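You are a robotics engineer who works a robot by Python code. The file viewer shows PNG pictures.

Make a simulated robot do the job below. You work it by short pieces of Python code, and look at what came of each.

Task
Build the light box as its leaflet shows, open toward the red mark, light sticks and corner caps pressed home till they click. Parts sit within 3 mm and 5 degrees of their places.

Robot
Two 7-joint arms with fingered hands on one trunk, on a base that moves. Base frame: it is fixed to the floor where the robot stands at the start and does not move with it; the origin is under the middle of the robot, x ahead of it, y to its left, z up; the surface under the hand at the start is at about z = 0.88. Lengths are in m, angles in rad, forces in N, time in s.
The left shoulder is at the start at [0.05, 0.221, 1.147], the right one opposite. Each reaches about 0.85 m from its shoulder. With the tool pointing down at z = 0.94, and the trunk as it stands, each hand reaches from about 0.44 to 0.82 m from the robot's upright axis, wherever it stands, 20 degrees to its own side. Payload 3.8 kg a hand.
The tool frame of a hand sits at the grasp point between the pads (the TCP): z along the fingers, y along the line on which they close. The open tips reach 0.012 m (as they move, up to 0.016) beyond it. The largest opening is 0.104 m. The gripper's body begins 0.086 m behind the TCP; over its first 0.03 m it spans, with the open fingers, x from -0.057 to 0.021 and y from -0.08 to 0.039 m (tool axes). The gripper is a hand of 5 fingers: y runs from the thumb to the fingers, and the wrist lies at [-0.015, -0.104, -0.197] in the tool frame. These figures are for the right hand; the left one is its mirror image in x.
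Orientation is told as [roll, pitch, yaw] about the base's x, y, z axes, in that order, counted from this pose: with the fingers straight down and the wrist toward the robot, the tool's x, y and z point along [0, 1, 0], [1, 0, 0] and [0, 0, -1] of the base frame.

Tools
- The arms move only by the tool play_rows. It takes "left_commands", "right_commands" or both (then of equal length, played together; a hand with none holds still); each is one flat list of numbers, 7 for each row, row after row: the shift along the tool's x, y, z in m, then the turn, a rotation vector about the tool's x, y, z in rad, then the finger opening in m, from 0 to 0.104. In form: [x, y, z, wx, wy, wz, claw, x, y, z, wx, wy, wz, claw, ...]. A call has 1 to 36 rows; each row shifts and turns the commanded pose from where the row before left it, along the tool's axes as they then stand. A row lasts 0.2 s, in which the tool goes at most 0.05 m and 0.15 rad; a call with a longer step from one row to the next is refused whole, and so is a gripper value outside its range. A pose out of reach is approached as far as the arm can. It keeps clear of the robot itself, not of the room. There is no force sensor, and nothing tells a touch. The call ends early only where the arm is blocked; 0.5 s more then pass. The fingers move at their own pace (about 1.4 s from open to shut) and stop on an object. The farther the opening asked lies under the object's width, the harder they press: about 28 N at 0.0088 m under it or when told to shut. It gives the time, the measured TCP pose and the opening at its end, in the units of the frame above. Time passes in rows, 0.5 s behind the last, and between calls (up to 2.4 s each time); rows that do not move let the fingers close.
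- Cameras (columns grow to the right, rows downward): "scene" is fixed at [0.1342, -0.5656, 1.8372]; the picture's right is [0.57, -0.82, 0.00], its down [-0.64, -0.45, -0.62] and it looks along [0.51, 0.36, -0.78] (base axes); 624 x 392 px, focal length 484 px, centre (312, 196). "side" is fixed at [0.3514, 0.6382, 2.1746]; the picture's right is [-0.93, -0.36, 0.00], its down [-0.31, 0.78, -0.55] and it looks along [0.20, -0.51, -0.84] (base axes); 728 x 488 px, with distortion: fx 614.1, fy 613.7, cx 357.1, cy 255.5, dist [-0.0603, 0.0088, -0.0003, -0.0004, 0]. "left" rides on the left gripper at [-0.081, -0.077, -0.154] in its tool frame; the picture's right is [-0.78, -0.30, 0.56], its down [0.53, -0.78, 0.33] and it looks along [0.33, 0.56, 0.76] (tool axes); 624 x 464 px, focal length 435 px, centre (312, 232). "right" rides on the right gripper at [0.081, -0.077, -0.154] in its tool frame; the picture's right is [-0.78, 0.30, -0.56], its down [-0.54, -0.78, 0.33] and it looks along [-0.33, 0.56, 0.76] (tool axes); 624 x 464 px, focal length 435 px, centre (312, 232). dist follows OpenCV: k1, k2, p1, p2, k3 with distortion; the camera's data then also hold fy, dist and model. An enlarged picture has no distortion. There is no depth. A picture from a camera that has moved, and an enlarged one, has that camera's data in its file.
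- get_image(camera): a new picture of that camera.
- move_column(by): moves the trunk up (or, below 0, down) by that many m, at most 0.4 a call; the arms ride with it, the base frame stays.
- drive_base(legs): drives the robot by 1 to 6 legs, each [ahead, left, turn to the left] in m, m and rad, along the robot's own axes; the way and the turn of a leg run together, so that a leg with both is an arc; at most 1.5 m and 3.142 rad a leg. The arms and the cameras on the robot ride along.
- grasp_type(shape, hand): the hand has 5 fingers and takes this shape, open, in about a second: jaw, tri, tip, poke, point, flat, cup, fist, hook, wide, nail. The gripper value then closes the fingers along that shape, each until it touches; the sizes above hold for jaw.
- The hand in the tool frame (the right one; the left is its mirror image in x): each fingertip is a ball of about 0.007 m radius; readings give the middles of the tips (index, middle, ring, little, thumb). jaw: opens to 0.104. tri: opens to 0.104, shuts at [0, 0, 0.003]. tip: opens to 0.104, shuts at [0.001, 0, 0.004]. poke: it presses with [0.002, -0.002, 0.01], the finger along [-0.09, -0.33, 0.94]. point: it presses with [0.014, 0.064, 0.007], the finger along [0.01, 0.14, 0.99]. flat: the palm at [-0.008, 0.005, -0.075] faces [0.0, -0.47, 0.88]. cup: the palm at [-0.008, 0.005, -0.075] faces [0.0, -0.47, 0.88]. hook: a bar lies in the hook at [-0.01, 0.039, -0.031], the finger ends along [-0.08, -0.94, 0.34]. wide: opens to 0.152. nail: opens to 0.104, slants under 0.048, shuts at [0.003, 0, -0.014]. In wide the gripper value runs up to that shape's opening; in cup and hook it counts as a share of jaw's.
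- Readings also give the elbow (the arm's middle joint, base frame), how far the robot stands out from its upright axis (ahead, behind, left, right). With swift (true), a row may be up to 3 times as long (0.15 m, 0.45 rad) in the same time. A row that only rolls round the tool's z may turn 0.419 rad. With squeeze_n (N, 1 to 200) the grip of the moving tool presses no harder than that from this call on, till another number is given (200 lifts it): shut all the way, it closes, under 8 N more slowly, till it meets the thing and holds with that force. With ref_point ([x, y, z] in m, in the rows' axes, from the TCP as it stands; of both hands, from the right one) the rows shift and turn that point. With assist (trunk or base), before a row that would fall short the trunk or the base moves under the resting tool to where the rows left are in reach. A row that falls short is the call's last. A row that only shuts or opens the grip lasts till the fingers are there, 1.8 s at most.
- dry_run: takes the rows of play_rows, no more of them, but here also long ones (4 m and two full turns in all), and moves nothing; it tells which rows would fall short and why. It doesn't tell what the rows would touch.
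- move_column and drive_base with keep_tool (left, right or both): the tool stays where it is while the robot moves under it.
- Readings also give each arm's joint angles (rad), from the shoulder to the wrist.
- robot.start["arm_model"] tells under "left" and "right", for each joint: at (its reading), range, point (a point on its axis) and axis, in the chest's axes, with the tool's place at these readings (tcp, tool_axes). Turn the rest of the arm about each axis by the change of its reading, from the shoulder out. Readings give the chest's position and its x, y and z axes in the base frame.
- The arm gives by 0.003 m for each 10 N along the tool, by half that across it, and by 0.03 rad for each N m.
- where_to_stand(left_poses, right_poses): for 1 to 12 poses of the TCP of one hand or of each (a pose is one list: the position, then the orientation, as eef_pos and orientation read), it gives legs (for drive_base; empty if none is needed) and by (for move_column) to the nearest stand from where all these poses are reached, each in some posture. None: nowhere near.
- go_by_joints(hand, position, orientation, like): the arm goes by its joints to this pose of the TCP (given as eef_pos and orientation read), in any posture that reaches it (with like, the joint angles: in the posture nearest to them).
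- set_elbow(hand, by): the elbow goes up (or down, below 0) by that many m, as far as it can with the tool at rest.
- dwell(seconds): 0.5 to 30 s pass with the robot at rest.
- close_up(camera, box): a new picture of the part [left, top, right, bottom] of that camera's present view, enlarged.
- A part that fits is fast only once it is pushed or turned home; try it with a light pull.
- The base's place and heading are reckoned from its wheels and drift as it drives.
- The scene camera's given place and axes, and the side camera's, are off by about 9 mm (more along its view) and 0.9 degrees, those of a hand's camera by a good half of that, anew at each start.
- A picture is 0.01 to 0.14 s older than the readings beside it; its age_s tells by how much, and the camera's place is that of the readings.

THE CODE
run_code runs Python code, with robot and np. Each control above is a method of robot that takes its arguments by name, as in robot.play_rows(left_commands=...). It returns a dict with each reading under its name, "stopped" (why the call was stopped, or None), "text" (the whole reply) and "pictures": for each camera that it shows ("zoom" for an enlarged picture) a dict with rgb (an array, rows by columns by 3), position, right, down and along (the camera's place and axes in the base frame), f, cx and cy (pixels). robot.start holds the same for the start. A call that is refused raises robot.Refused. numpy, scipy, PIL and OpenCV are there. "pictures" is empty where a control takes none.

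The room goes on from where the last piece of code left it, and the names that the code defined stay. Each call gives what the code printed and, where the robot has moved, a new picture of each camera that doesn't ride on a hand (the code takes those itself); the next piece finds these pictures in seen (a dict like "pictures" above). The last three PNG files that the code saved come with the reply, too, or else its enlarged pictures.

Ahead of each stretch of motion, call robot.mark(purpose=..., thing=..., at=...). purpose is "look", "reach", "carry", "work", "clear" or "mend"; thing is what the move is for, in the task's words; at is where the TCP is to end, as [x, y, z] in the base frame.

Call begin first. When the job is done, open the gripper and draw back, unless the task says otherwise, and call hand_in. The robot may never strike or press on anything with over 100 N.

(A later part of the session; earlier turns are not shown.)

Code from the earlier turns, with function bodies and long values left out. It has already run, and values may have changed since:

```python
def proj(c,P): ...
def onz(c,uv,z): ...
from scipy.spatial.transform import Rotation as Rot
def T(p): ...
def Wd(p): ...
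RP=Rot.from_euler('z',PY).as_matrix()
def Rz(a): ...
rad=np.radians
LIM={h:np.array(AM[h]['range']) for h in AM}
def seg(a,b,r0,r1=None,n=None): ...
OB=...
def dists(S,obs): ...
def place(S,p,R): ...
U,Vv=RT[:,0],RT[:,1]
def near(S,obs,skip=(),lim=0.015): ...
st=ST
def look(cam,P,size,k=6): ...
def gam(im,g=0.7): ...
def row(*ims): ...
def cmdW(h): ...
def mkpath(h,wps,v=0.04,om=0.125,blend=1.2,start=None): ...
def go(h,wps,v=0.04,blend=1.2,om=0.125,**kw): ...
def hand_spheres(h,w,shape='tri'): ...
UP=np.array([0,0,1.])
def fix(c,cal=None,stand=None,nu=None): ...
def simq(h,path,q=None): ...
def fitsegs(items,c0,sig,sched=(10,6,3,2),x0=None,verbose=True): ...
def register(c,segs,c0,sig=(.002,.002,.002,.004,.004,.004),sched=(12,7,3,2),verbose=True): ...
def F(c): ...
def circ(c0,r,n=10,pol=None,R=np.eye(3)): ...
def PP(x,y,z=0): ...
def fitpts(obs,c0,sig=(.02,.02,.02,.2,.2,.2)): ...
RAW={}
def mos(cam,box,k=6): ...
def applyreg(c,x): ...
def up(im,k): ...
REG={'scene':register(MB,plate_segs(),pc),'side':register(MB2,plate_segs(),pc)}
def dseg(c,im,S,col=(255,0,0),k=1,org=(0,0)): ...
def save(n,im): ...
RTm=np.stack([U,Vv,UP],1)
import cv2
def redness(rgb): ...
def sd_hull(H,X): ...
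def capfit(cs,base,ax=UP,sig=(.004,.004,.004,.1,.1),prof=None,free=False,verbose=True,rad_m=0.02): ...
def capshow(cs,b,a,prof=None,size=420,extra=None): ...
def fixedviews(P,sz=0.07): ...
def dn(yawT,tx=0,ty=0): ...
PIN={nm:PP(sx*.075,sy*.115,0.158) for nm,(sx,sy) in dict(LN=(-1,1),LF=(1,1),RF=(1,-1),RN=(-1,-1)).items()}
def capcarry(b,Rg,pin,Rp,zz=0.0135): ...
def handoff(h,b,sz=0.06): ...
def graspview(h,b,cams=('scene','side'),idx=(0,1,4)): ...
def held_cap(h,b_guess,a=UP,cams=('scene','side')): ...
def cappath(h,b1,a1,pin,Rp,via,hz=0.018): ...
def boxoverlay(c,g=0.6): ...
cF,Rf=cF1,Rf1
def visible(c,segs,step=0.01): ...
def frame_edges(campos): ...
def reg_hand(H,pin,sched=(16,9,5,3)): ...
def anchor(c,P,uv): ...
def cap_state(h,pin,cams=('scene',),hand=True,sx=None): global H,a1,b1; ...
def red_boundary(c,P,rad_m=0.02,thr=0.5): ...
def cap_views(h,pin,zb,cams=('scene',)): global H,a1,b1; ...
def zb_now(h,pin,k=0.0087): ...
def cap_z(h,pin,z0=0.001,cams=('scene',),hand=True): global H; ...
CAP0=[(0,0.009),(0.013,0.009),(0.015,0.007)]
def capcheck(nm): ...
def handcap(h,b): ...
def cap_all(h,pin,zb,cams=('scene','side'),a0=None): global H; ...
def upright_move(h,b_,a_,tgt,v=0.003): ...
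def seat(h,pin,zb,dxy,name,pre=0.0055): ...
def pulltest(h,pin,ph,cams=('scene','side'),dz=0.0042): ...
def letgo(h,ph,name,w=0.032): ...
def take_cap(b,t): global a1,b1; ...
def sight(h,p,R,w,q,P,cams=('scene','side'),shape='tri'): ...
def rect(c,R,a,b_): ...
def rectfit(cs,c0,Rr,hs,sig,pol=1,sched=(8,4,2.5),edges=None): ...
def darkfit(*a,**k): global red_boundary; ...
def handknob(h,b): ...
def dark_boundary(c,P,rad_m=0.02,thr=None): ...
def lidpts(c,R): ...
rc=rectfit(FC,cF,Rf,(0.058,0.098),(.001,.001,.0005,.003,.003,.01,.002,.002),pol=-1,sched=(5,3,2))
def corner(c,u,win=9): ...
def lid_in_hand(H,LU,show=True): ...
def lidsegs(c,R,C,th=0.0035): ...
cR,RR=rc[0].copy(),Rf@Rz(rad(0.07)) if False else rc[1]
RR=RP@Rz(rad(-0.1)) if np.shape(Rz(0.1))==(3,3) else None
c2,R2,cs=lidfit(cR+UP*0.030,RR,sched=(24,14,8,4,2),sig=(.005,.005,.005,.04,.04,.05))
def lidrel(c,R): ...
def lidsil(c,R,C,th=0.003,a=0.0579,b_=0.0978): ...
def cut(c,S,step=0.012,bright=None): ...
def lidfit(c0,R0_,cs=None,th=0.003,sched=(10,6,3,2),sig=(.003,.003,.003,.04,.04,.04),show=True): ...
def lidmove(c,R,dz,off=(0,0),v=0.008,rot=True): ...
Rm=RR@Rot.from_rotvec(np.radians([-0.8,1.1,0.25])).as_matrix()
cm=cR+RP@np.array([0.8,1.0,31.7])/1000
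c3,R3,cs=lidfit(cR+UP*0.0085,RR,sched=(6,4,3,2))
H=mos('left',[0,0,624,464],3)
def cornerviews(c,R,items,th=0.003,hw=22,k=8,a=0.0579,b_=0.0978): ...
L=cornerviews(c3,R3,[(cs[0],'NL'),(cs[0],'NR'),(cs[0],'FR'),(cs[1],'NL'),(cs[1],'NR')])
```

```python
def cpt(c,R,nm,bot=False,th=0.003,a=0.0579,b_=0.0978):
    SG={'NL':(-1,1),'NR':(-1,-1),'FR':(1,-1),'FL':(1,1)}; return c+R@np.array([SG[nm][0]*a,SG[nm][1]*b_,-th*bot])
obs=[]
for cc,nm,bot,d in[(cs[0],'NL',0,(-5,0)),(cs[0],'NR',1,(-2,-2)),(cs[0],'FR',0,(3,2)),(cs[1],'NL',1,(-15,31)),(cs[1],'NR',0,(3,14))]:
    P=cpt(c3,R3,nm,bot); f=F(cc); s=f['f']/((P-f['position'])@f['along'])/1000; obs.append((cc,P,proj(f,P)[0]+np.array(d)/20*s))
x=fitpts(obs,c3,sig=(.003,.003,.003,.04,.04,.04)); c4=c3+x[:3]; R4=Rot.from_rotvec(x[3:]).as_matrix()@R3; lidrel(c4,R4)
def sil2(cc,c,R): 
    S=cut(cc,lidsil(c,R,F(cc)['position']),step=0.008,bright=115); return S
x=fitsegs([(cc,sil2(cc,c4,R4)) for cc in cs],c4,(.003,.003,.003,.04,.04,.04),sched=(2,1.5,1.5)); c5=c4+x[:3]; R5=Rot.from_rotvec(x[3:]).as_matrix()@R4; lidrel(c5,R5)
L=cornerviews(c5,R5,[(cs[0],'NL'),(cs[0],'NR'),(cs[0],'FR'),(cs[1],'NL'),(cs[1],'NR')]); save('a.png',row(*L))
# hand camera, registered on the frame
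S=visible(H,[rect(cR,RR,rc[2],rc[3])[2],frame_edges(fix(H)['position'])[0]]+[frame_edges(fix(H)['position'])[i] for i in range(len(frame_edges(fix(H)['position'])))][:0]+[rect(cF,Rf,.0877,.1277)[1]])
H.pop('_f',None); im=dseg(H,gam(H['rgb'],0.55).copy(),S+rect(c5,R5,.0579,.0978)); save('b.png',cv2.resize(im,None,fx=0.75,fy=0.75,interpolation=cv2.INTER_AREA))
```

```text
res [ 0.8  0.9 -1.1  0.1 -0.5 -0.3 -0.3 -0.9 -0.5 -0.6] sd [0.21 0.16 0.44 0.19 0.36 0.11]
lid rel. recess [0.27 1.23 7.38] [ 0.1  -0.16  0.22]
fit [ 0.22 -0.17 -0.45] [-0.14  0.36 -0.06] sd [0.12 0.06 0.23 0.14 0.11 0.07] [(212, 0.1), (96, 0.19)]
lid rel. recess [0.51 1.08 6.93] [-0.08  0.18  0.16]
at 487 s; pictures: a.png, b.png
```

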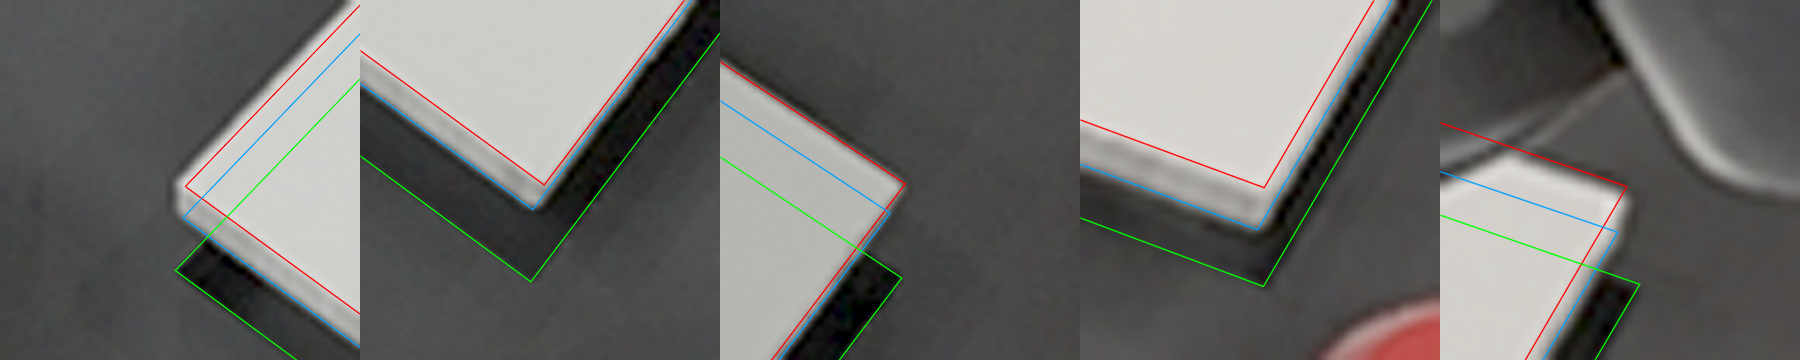

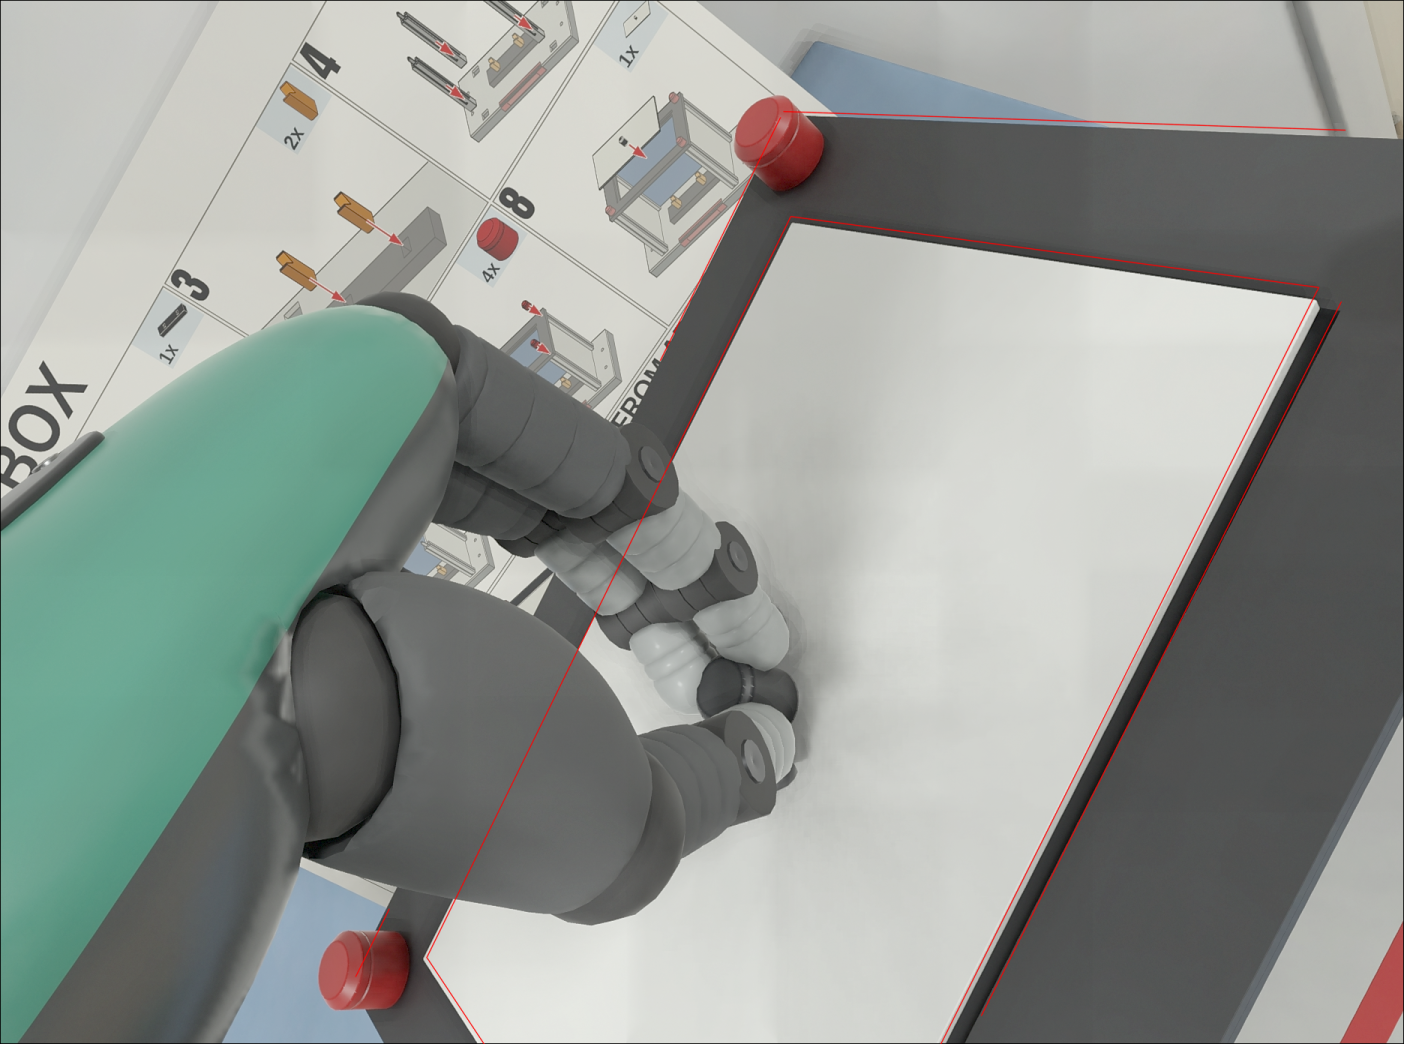

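```python
p,R=cmdW('left'); M=Rz(rad(-0.18)); d=RP@np.array([-0.4,-1.3,0])/1000; z0=RAW['left'][0][2]
go('left',[(p+d-UP*0.001,M@R,None,0.0015),(p+d-UP*0.0084,M@R,None,0.0025)],blend=0.5); print('load',RAW['left'][0][2]-z0)
c3,R3,cs=lidfit(cR-UP*0.0005,RR,sched=(4,3,2),th=0.0005); lidrel(c3,R3)
L=cornerviews(c3,R3,[(cs[0],'NL'),(cs[0],'NR'),(cs[0],'FR'),(cs[1],'NL')]); save('a.png',row(*L))
H=mos('left',[0,0,624,464],3); save('b.png',cv2.resize(gam(H['rgb'],0.55),None,fx=0.75,fy=0.75,interpolation=cv2.INTER_AREA))
```

```text
t 488.4 cmdT [ 0.7038 -0.2066  1.0764] meas-cmd [1.9 0.3 2.8] [-0.24 -0.09  0.29] w 0.0043 q [ 1.62  0.53 -1.61  1.76  0.89 -1.42  1.29] elbowT [0.55 0.17 1.28]
load 1.1830783627255759
fit [ 0.03  0.05 -0.09] [0.1  0.01 0.04] sd [0.18 0.13 0.46 0.28 0.22 0.12] [(109, 0.19), (100, 0.12)]
lid rel. recess [ 0.84  0.42 -0.92] [ 0.87 -0.52  0.3 ]
at 488 s; pictures: scene, side, a.png, b.png
```

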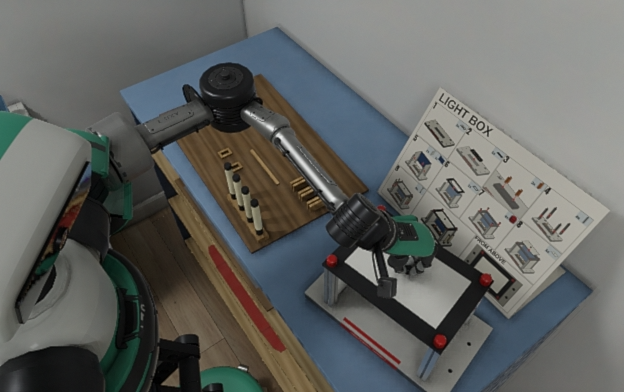

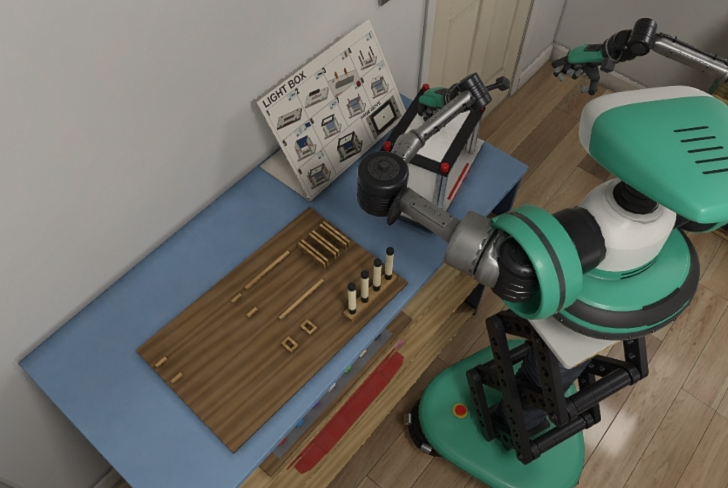

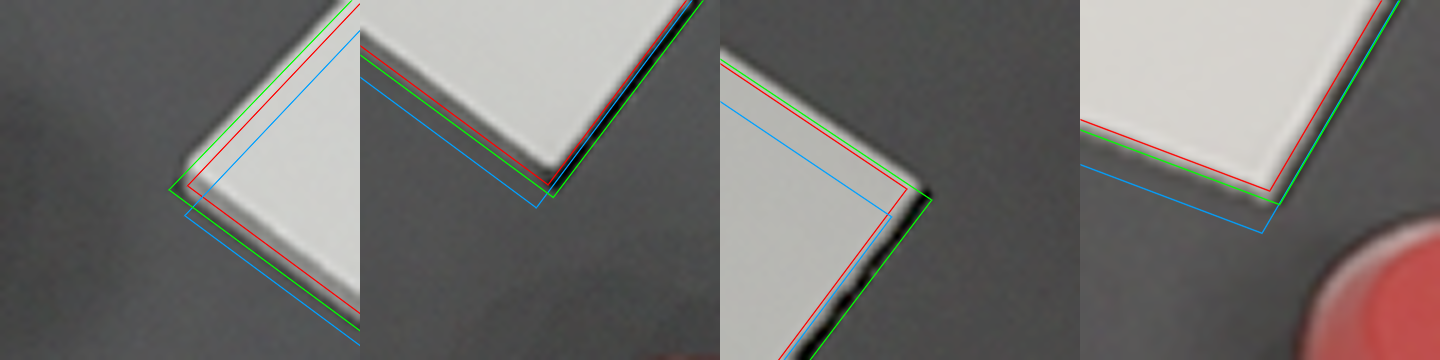

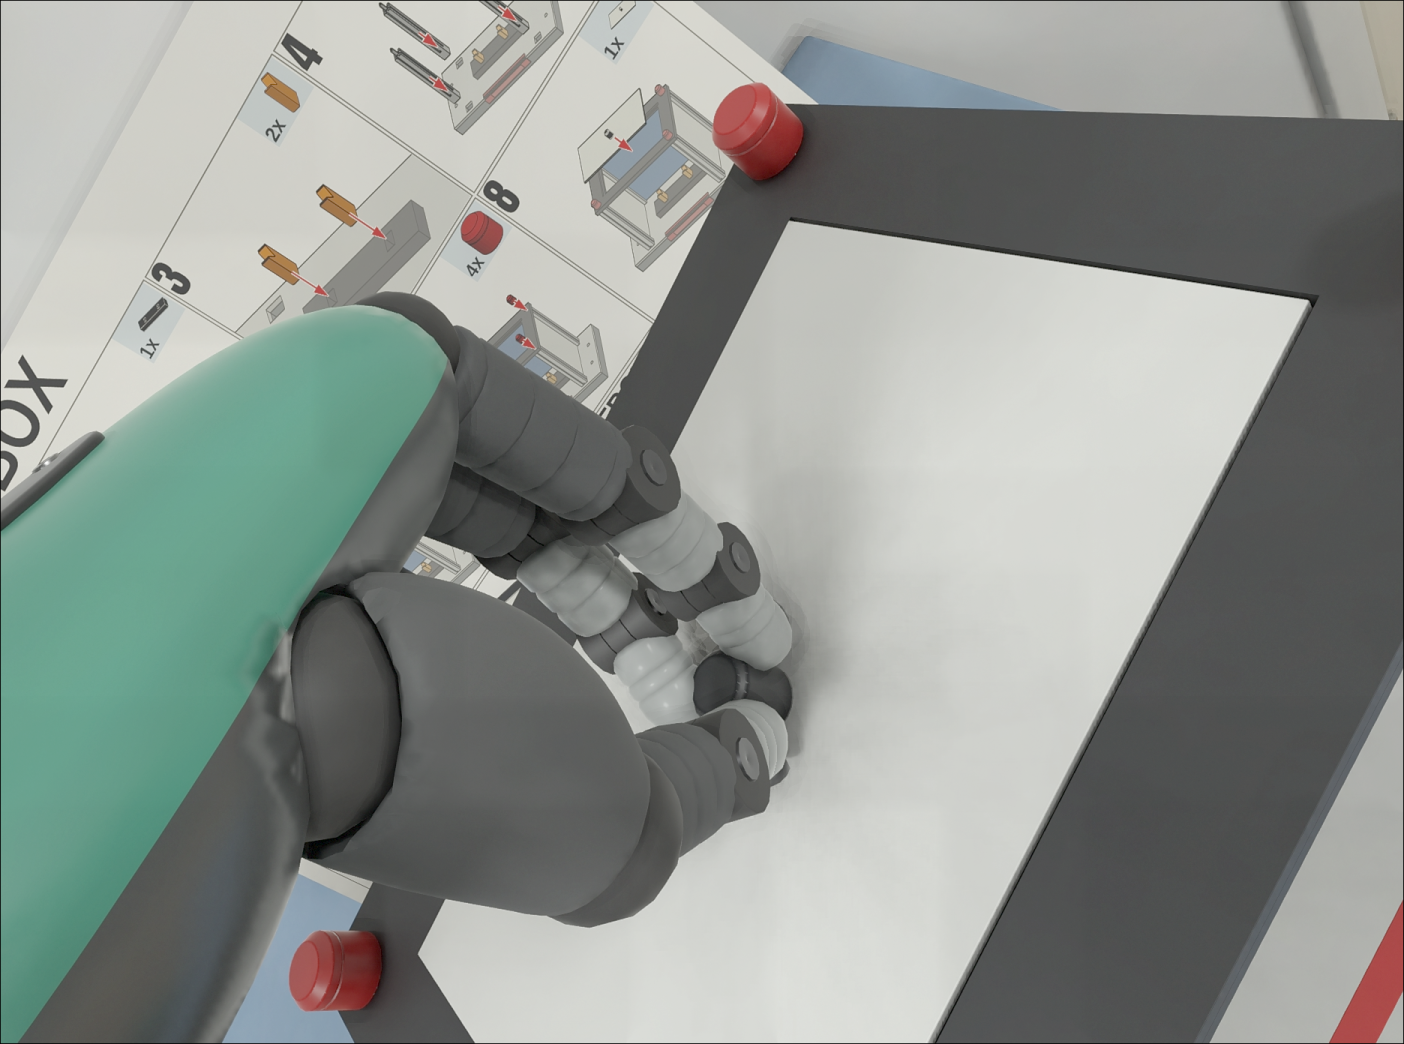

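```python
L=[gam(look('left',cpt(c3,R3,nm),0.03,6)['rgb'],0.5) for nm in('FR','NR','FL')]
L=[cv2.resize(a,None,fx=450/a.shape[0],fy=450/a.shape[0],interpolation=cv2.INTER_CUBIC) for a in L]; save('a.png',row(*L))
L=[gam(look(cam,cpt(c3,R3,nm),0.04,6)['rgb'],0.5) for cam,nm in(('scene','NL'),('scene','NR'),('scene','FR'),('side','NL'))]
L=[cv2.resize(a,None,fx=420/a.shape[0],fy=420/a.shape[0],interpolation=cv2.INTER_CUBIC) for a in L]; save('b.png',row(*L))
```

```text
at 488 s; pictures: a.png, b.png
```

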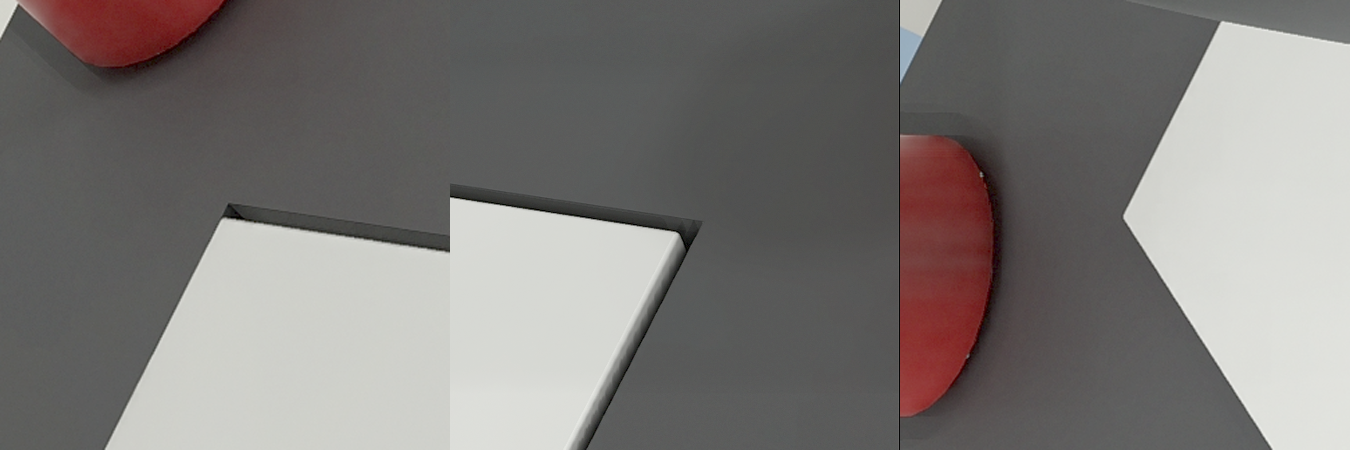

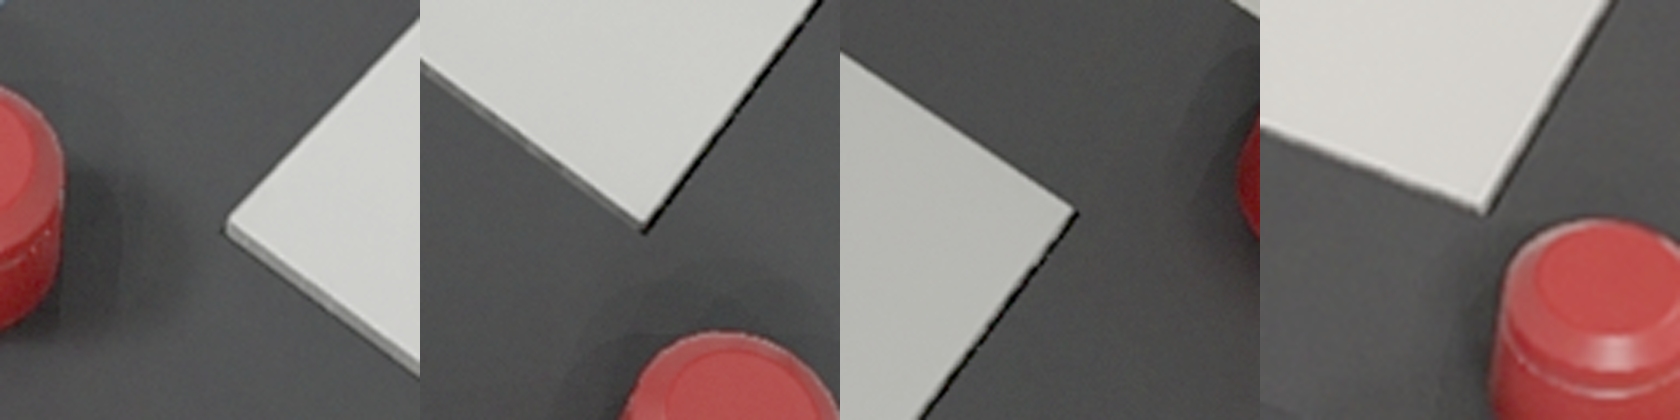

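```python
H=mos('left',[0,0,624,464],3); E=frame_edges(fix(H)['position'])
S=visible(H,[rect(cF,Rf,.0877,.1277)[0],rect(cF,Rf,.0877,.1277)[1],rect(cF,Rf,.0877,.1277)[2],rect(cF,Rf,.0877,.1277)[3],rect(cR,RR,rc[2],rc[3])[1]])
x=register(H,S,cF,sig=(.003,.003,.003,.006,.006,.006),sched=(14,8,4,3))
for n in('RF','LF'):
    b_,a_,_=capfit([H],PIN[n],sig=(.004,.004,.0001,.001,.001),verbose=False,prof=CAP0); print(n,(RP.T@(b_-PIN[n])*1000).round(2))
im=dseg(H,gam(H['rgb'],0.55).copy(),S); dseg(H,im,rect(cR,RR,rc[2],rc[3]),(0,255,0)); save('b.png',cv2.resize(im,None,fx=0.75,fy=0.75,interpolation=cv2.INTER_AREA))
uv={'FR':corner(H,(790/0.75,221/0.75),8),'NR':corner(H,(1308/0.75,301/0.75),5),'FL':corner(H,(418/0.75,953/0.75),8)}; print(uv)
for k,u in uv.items():
    for z in(-0.001,0.0,0.003): print(k,z,(RR.T@(onz(F(H),u,cR[2]+z)-cR)*1000).round(2))
```

```text
fit [ 0.07  1.23 -0.11] [ 0.16  0.02 -0.3 ] sd [0.03 0.07 0.13 0.04 0.06 0.03] [(459, 0.18)]
RF [ 0.57 -0.6  -0.01]
LF [ 1.02 -1.96 -0.01]
{'FR': array([1051.7185,  293.7489]), 'NR': array([1744.5511,  400.1541]), 'FL': array([ 556.4105, 1271.6195])}
FR -0.001 [ 59.52 -98.08  -1.  ]
FR 0.0 [ 58.37 -97.63   0.  ]
FR 0.003 [ 54.91 -96.25   3.  ]
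NR -0.001 [-55.99 -97.8   -1.  ]
NR 0.0 [-56.38 -97.34   0.  ]
NR 0.003 [-57.56 -95.98   3.  ]
FL -0.001 [60.46 97.71 -1.  ]
FL 0.0 [59.3  96.88  0.  ]
FL 0.003 [55.82 94.4   3.  ]
at 488 s; pictures: b.png
```

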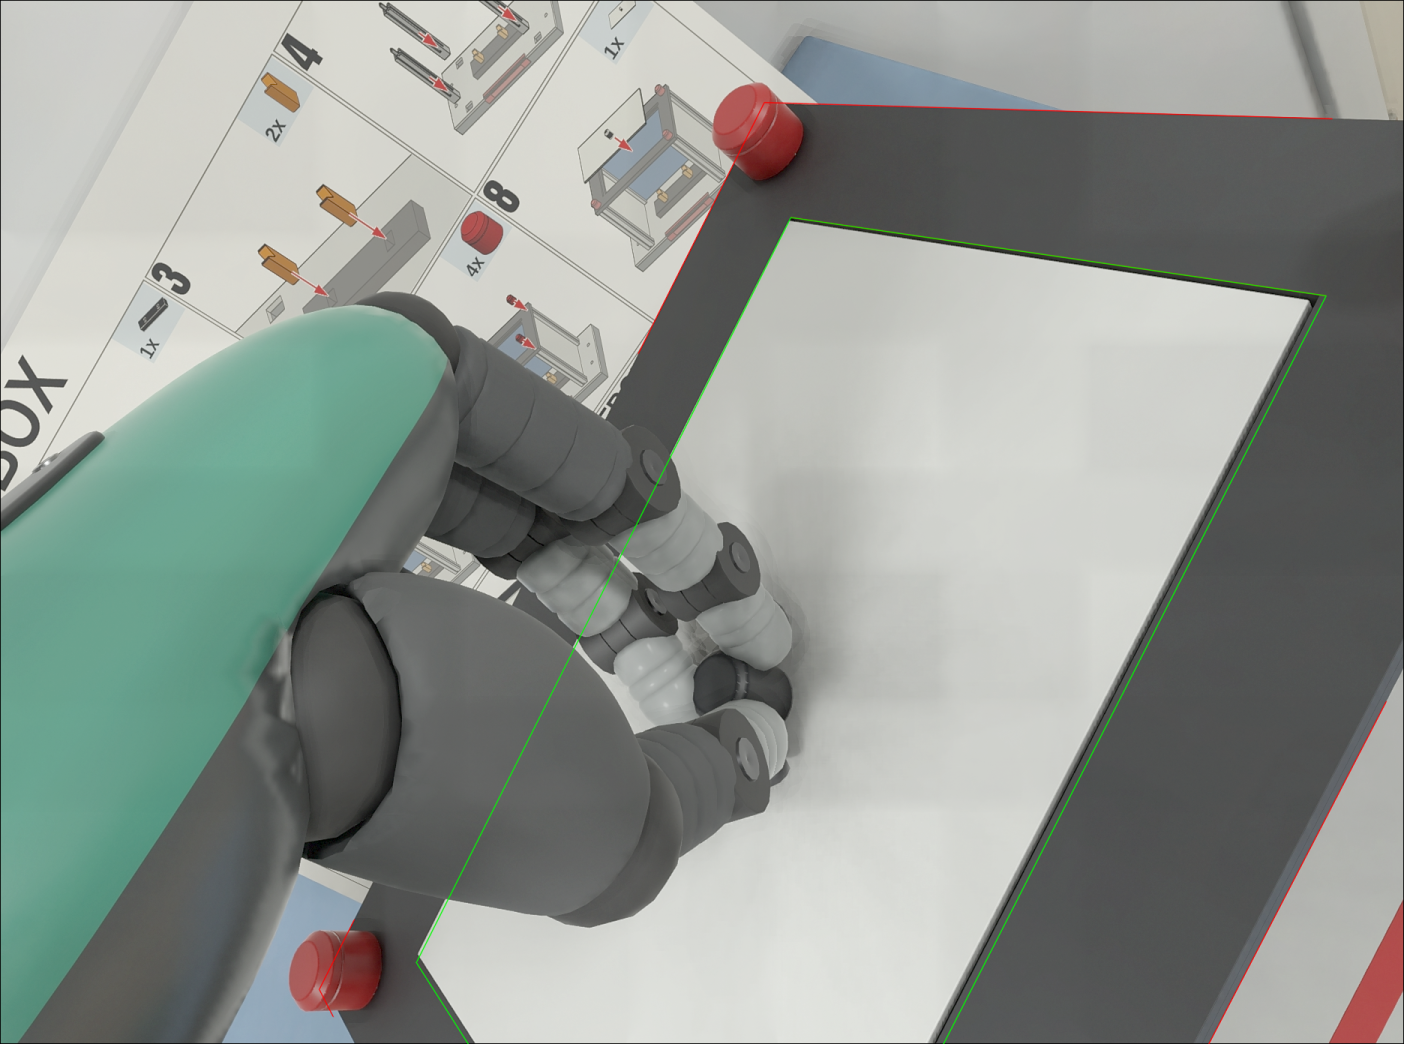

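```python
print({k:(T(OB[k][0]).round(4),OB[k][2]) for k in('s1','s2','s3','s4','holder')})
SC=fixedviews(Wd([0.5637,0.182,0.955]),0.23)
save('a.png',row(*[up(gam(c['rgb'],0.6),1.5) for c in SC]))
```

```text
{'s1': (array([0.564 , 0.2447, 0.9602]), array([0.0086, 0.0086, 0.0643])), 's2': (array([0.5639, 0.2025, 0.9603]), array([0.0086, 0.0086, 0.0643])), 's3': (array([0.5639, 0.1605, 0.9603]), array([0.0086, 0.0086, 0.0643])), 's4': (array([0.5638, 0.1187, 0.9603]), array([0.0086, 0.0086, 0.0643])), 'holder': (array([0.5636, 0.1817, 0.8955]), array([0.0137, 0.0799, 0.0096]))}
at 488 s; pictures: a.png
```

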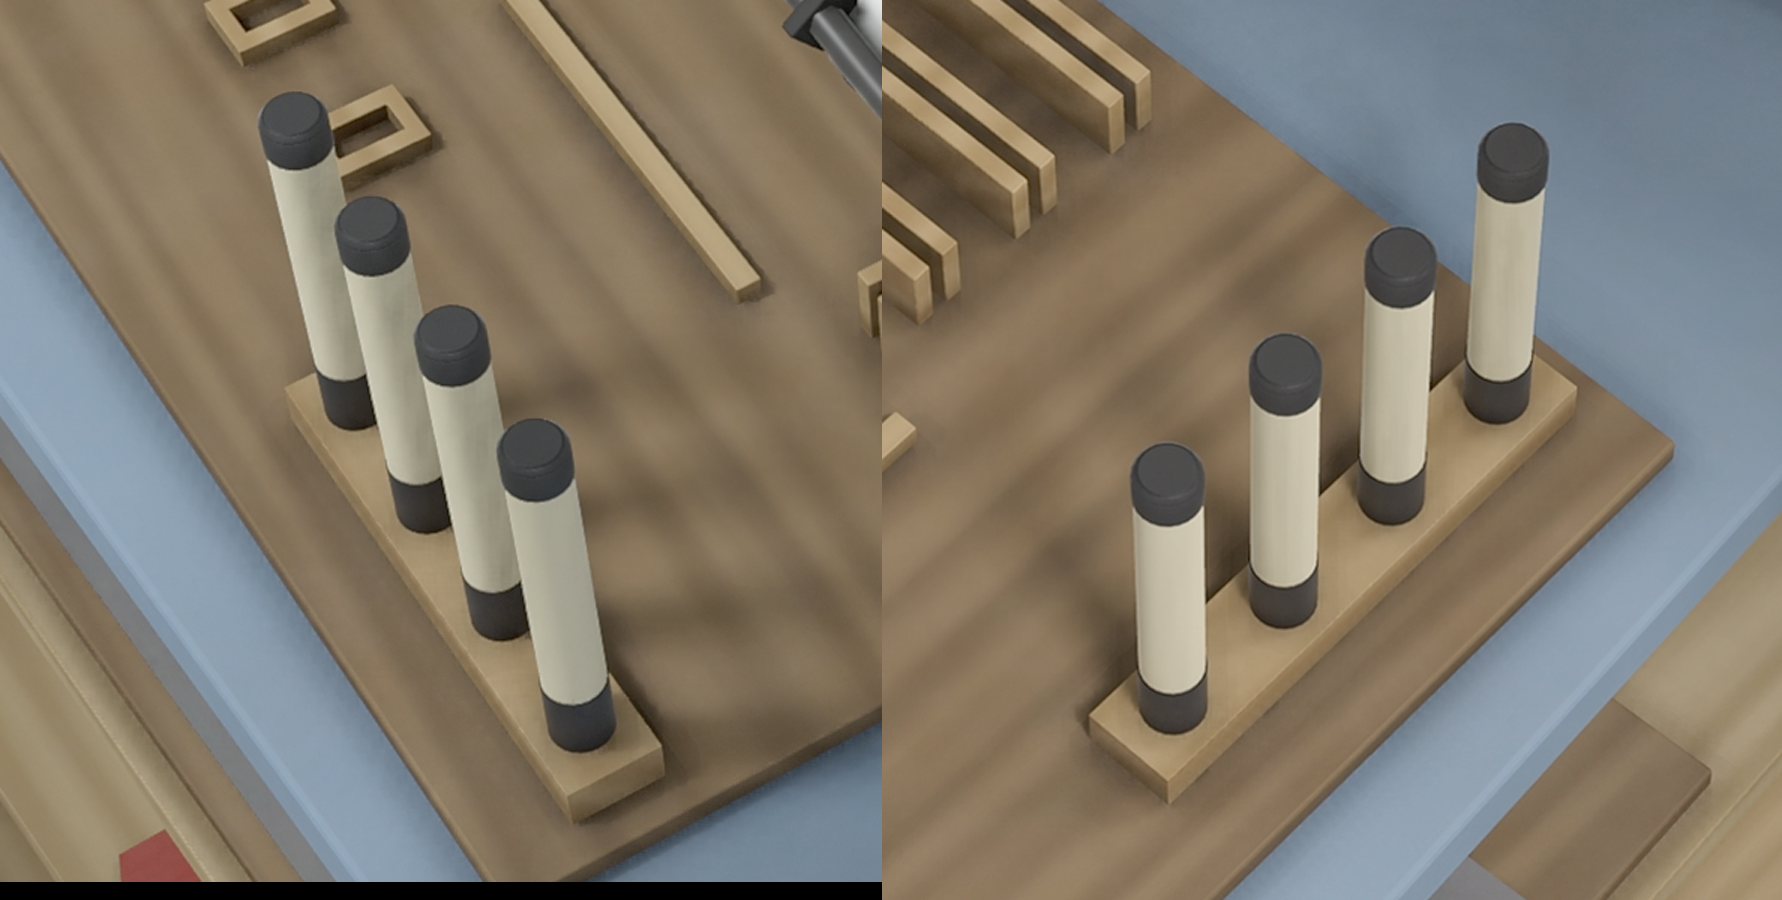

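```python
c9=mos('scene',[385,150,470,215],6); save('a.png',up(gam(c9['rgb'],0.8),2.5))
HC=[look('side',PP(0,0.15,0),0.13),look('scene',PP(0,-0.15,0),0.13)]
for c in HC: applyreg(c,REG[c['cam']])
HOLE={'LF':PP(0.035,0.15,0),'LN':PP(-0.035,0.15,0),'RF':PP(0.035,-0.15,0),'RN':PP(-0.035,-0.15,0)}
save('b.png',row(*[dseg(c,up(gam(c['rgb'],0.7),2).copy(),sum([circ(HOLE[n],0.0047,16) for n in HOLE],[]),(255,0,0),2) for c in HC]))
```

```text
at 488 s; pictures: a.png, b.png
```

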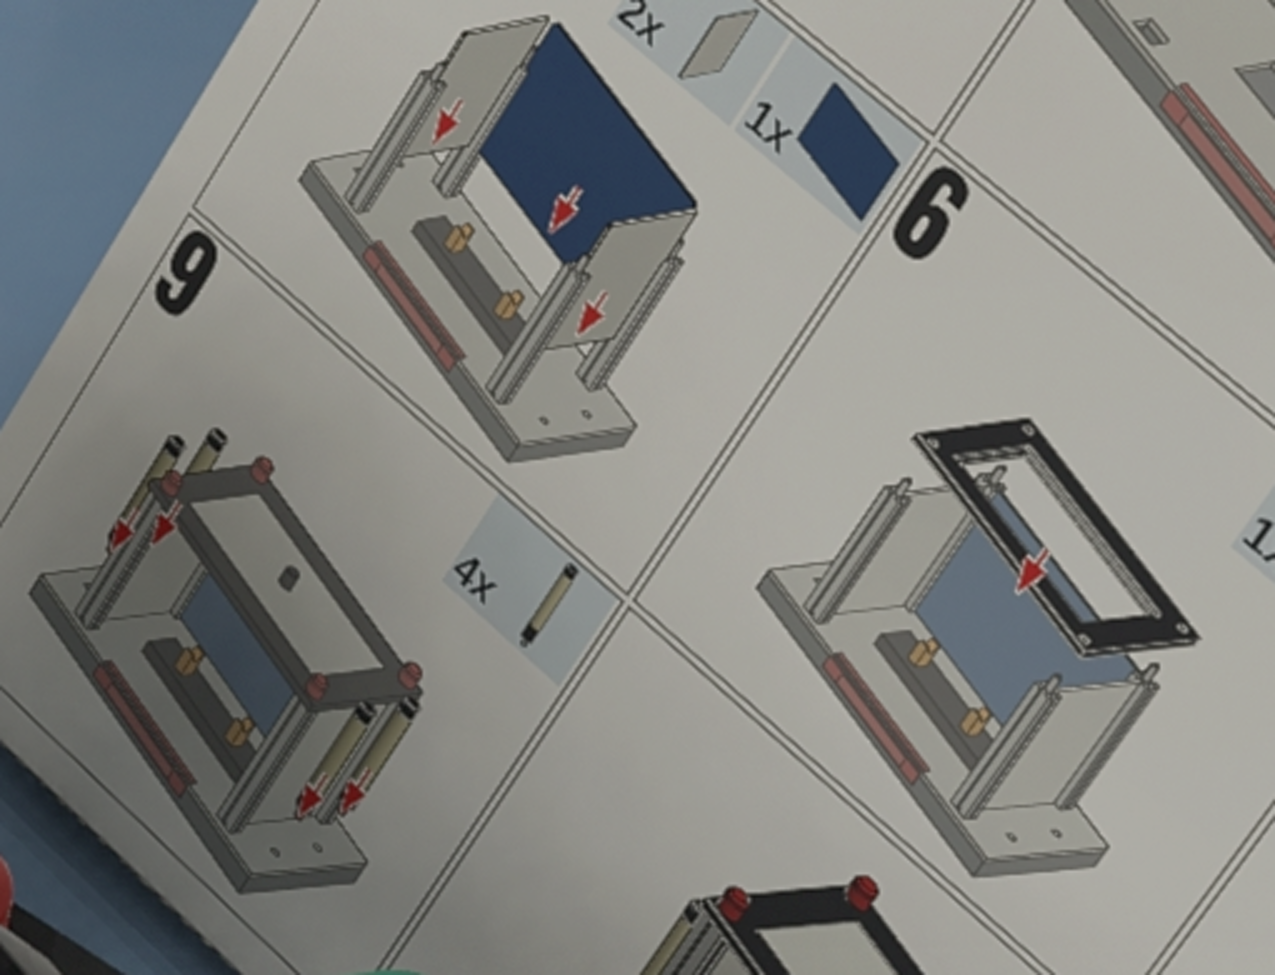

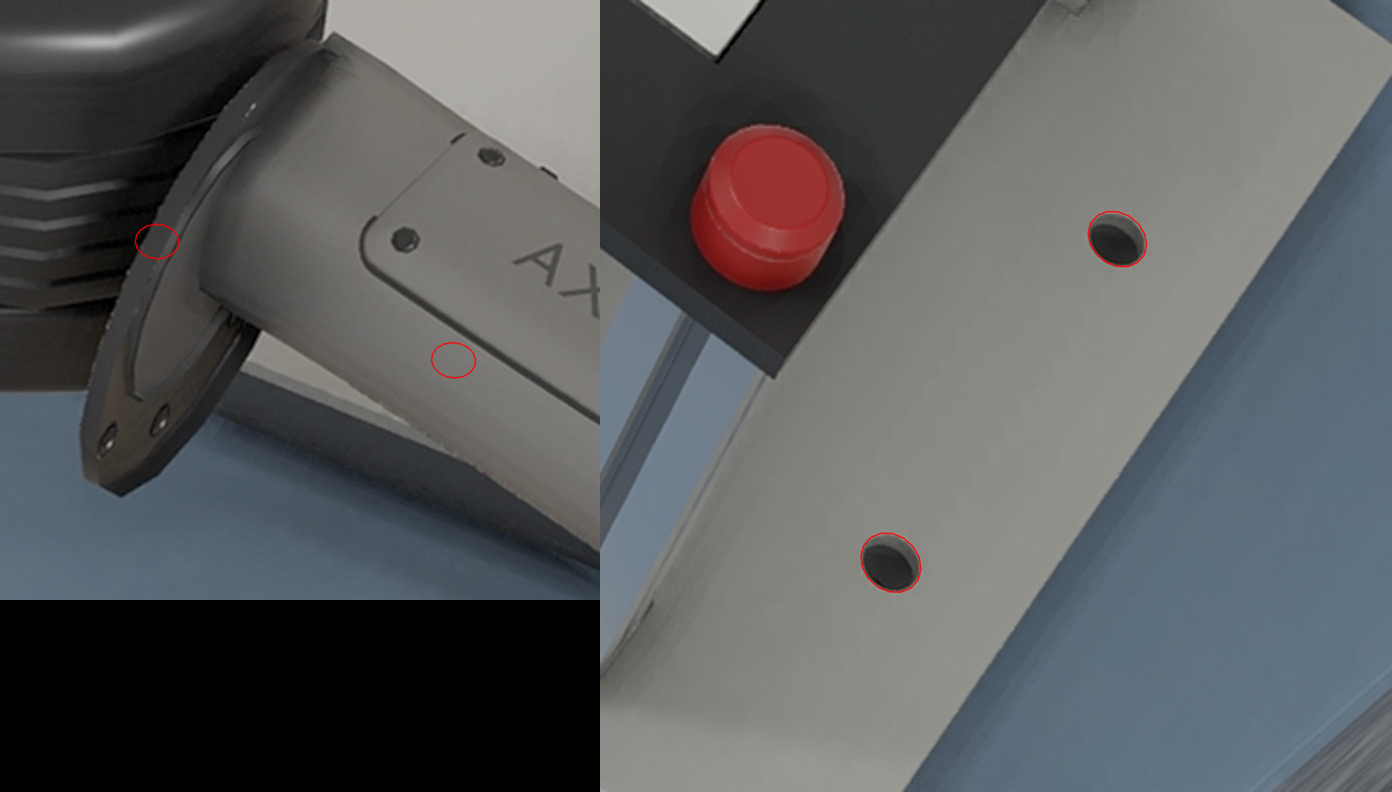

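```python
OB['lid']=(cR-UP*0.0015,RR,np.array([0.058,0.098,0.0015])); OB['knob']=(cR+UP*0.007,RR,np.array([0.007,0.007,0.007]))
STK={'s1':Wd([0.564,0.2447,1.0246]),'s2':Wd([0.5639,0.2025,1.0246]),'s3':Wd([0.5639,0.1605,1.0246]),'s4':Wd([0.5638,0.1187,1.0246])}
def sR(h,yaw,lean): return dn(yaw)@Rot.from_rotvec([0,rad(lean)*(1 if h=='right' else -1),0]).as_matrix()
print((RTm.T@sR('left',0,20)[:,2]).round(2),(RTm.T@sR('right',0,20)[:,2]).round(2))
def spose(h,top,yaw,lean,dep=0.010):
    R=sR(h,yaw,lean); return top-UP*dep-R@np.array([0,-0.0005,0.004]),R
def boxhit(C,P,names=('frN','frF','frL','frR','capLN','capLF','capRN','capRF','pL','pR','PLN','PLF','PRN','PRF')):
    S=np.c_[np.linspace(C,P+(C-P)*0.03,150),np.zeros(150)]; return round(min(dists(S,{k:OB[k] for k in names}).values())*1000,1)
def camview(h,p,R,P):
    s=1 if h=='right' else -1; C=p+R@np.array([0.081*s,-0.077,-0.154]); d=R.T@(P-C)
    r,dw,al=np.array([-0.78,0.30*s,-0.56*s]),np.array([-0.54*s,-0.78,0.33]),np.array([-0.33*s,0.56,0.76]); u=np.array([312+435*(d@r)/(d@al),232+435*(d@dw)/(d@al)])
    S=place(hand_spheres(h,0.012,'tri')[:-(len(seg([0.02,-0.085,-0.17],[0.07,-0.09,-0.18],0.012))+1)],p,R); dd=(C-P)/np.linalg.norm(C-P); X=S[:,:3]-P; t=np.clip(X@dd,0,0.24)
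    return u.round(0),boxhit(C,P),round(float((np.linalg.norm(X-t[:,None]*dd,axis=1)-S[:,3]).min()*1000),1)
q0=np.array(st['left_joint angles'])
for hn in('LF','LN'):
  for lean in(10,20,30):
    for yaw in(-15,0,15):
        p,R=spose('left',HOLE[hn]+UP*0.12,yaw,lean); pa=mkpath('left',[(p+UP*0.08+Vv*0.05,R,0.03),(p,R,0.03)]); o=simq('left',pa); q=o[-1][0]
        cl=near(place(hand_spheres('left',0.03,'tri'),p,R),OB,lim=0.03); mg=np.minimum(q-LIM['left'][:,0],LIM['left'][:,1]-q)
        print(hn,lean,yaw,'clr',list(cl.items())[:2],'mg',mg.min().round(2),mg.argmin()+1,'err',round(o[-1][1],4),'side',sight('left',p,R,0.012,q,HOLE[hn]+UP*0.005)['side'],'hand',camview('left',p+UP*0.015,R,HOLE[hn]))
```

```text
[-0.   -0.34 -0.94] [ 0.    0.34 -0.94]
LF 10 -15 clr [('frL', -5.8), ('frF', -5.7)] mg 0.4 4 err 0.0 side -26.6 hand (array([393., 365.]), np.float64(18.8), 20.7)
LF 10 0 clr [('frL', 2.5), ('frF', 2.6)] mg 0.37 4 err 0.0 side -35.7 hand (array([393., 365.]), np.float64(6.0), 20.7)
LF 10 15 clr [('frL', 11.5), ('frF', 11.6)] mg 0.39 4 err 0.0 side -40.2 hand (array([393., 365.]), np.float64(-3.4), 20.7)
LF 20 -15 clr [('frL', 0.8), ('frF', 0.9)] mg 0.4 4 err 0.0 side -19.4 hand (array([364., 378.]), np.float64(31.9), 12.6)
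LF 20 0 clr [('PLF', 8.9), ('frL', 9.4)] mg 0.34 4 err 0.0 side -36.1 hand (array([364., 378.]), np.float64(21.7), 12.6)
LF 20 15 clr [('PLF', 14.0), ('frL', 18.0)] mg 0.31 4 err 0.0 side -40.9 hand (array([364., 378.]), np.float64(10.9), 12.6)
LF 30 -15 clr [('PLF', 5.2), ('frL', 6.7)] mg 0.43 4 err 0.0 side -6.4 hand (array([333., 389.]), np.float64(34.4), 7.7)
LF 30 0 clr [('PLF', 10.3), ('pL', 15.0)] mg 0.32 4 err 0.0 side -35.1 hand (array([333., 389.]), np.float64(33.9), 7.7)
LF 30 15 clr [('PLF', 14.4), ('pL', 20.6)] mg 0.26 4 err 0.0 side -28.3 hand (array([333., 389.]), np.float64(26.9), 7.7)
LN 10 -15 clr [('frL', -5.8), ('pL', 5.7)] mg 0.19 4 err 0.0 side -18.3 hand (array([393., 365.]), np.float64(18.8), 20.7)
LN 10 0 clr [('frL', 2.5), ('pL', 13.4)] mg 0.18 4 err 0.0 side -23.3 hand (array([393., 365.]), np.float64(6.0), 20.7)
LN 10 15 clr [('frL', 11.5), ('frN', 16.7)] mg 0.21 4 err 0.0 side -19.9 hand (array([393., 365.]), np.float64(-3.8), 20.7)
LN 20 -15 clr [('frL', 0.8), ('pL', 9.6)] mg 0.18 4 err 0.0 side -16.3 hand (array([364., 378.]), np.float64(31.9), 12.6)
LN 20 0 clr [('frL', 9.4), ('pL', 14.6)] mg 0.13 4 err 0.0 side -32.3 hand (array([364., 378.]), np.float64(21.7), 12.6)
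LN 20 15 clr [('frL', 18.0), ('PLN', 19.2)] mg 0.13 4 err 0.0 side -36.8 hand (array([364., 378.]), np.float64(10.9), 12.6)
LN 30 -15 clr [('frL', 6.7), ('pL', 10.1)] mg 0.2 4 err 0.0 side -9.7 hand (array([333., 389.]), np.float64(34.4), 7.7)
LN 30 0 clr [('pL', 15.0), ('frL', 15.3)] mg 0.11 4 err 0.0 side -37.2 hand (array([333., 389.]), np.float64(33.9), 7.7)
LN 30 15 clr [('PLN', 19.4), ('pL', 20.6)] mg 0.07 4 err 0.0 side -33.9 hand (array([333., 389.]), np.float64(26.9), 7.7)
at 488 s; pictures: none, as the robot has not moved
```

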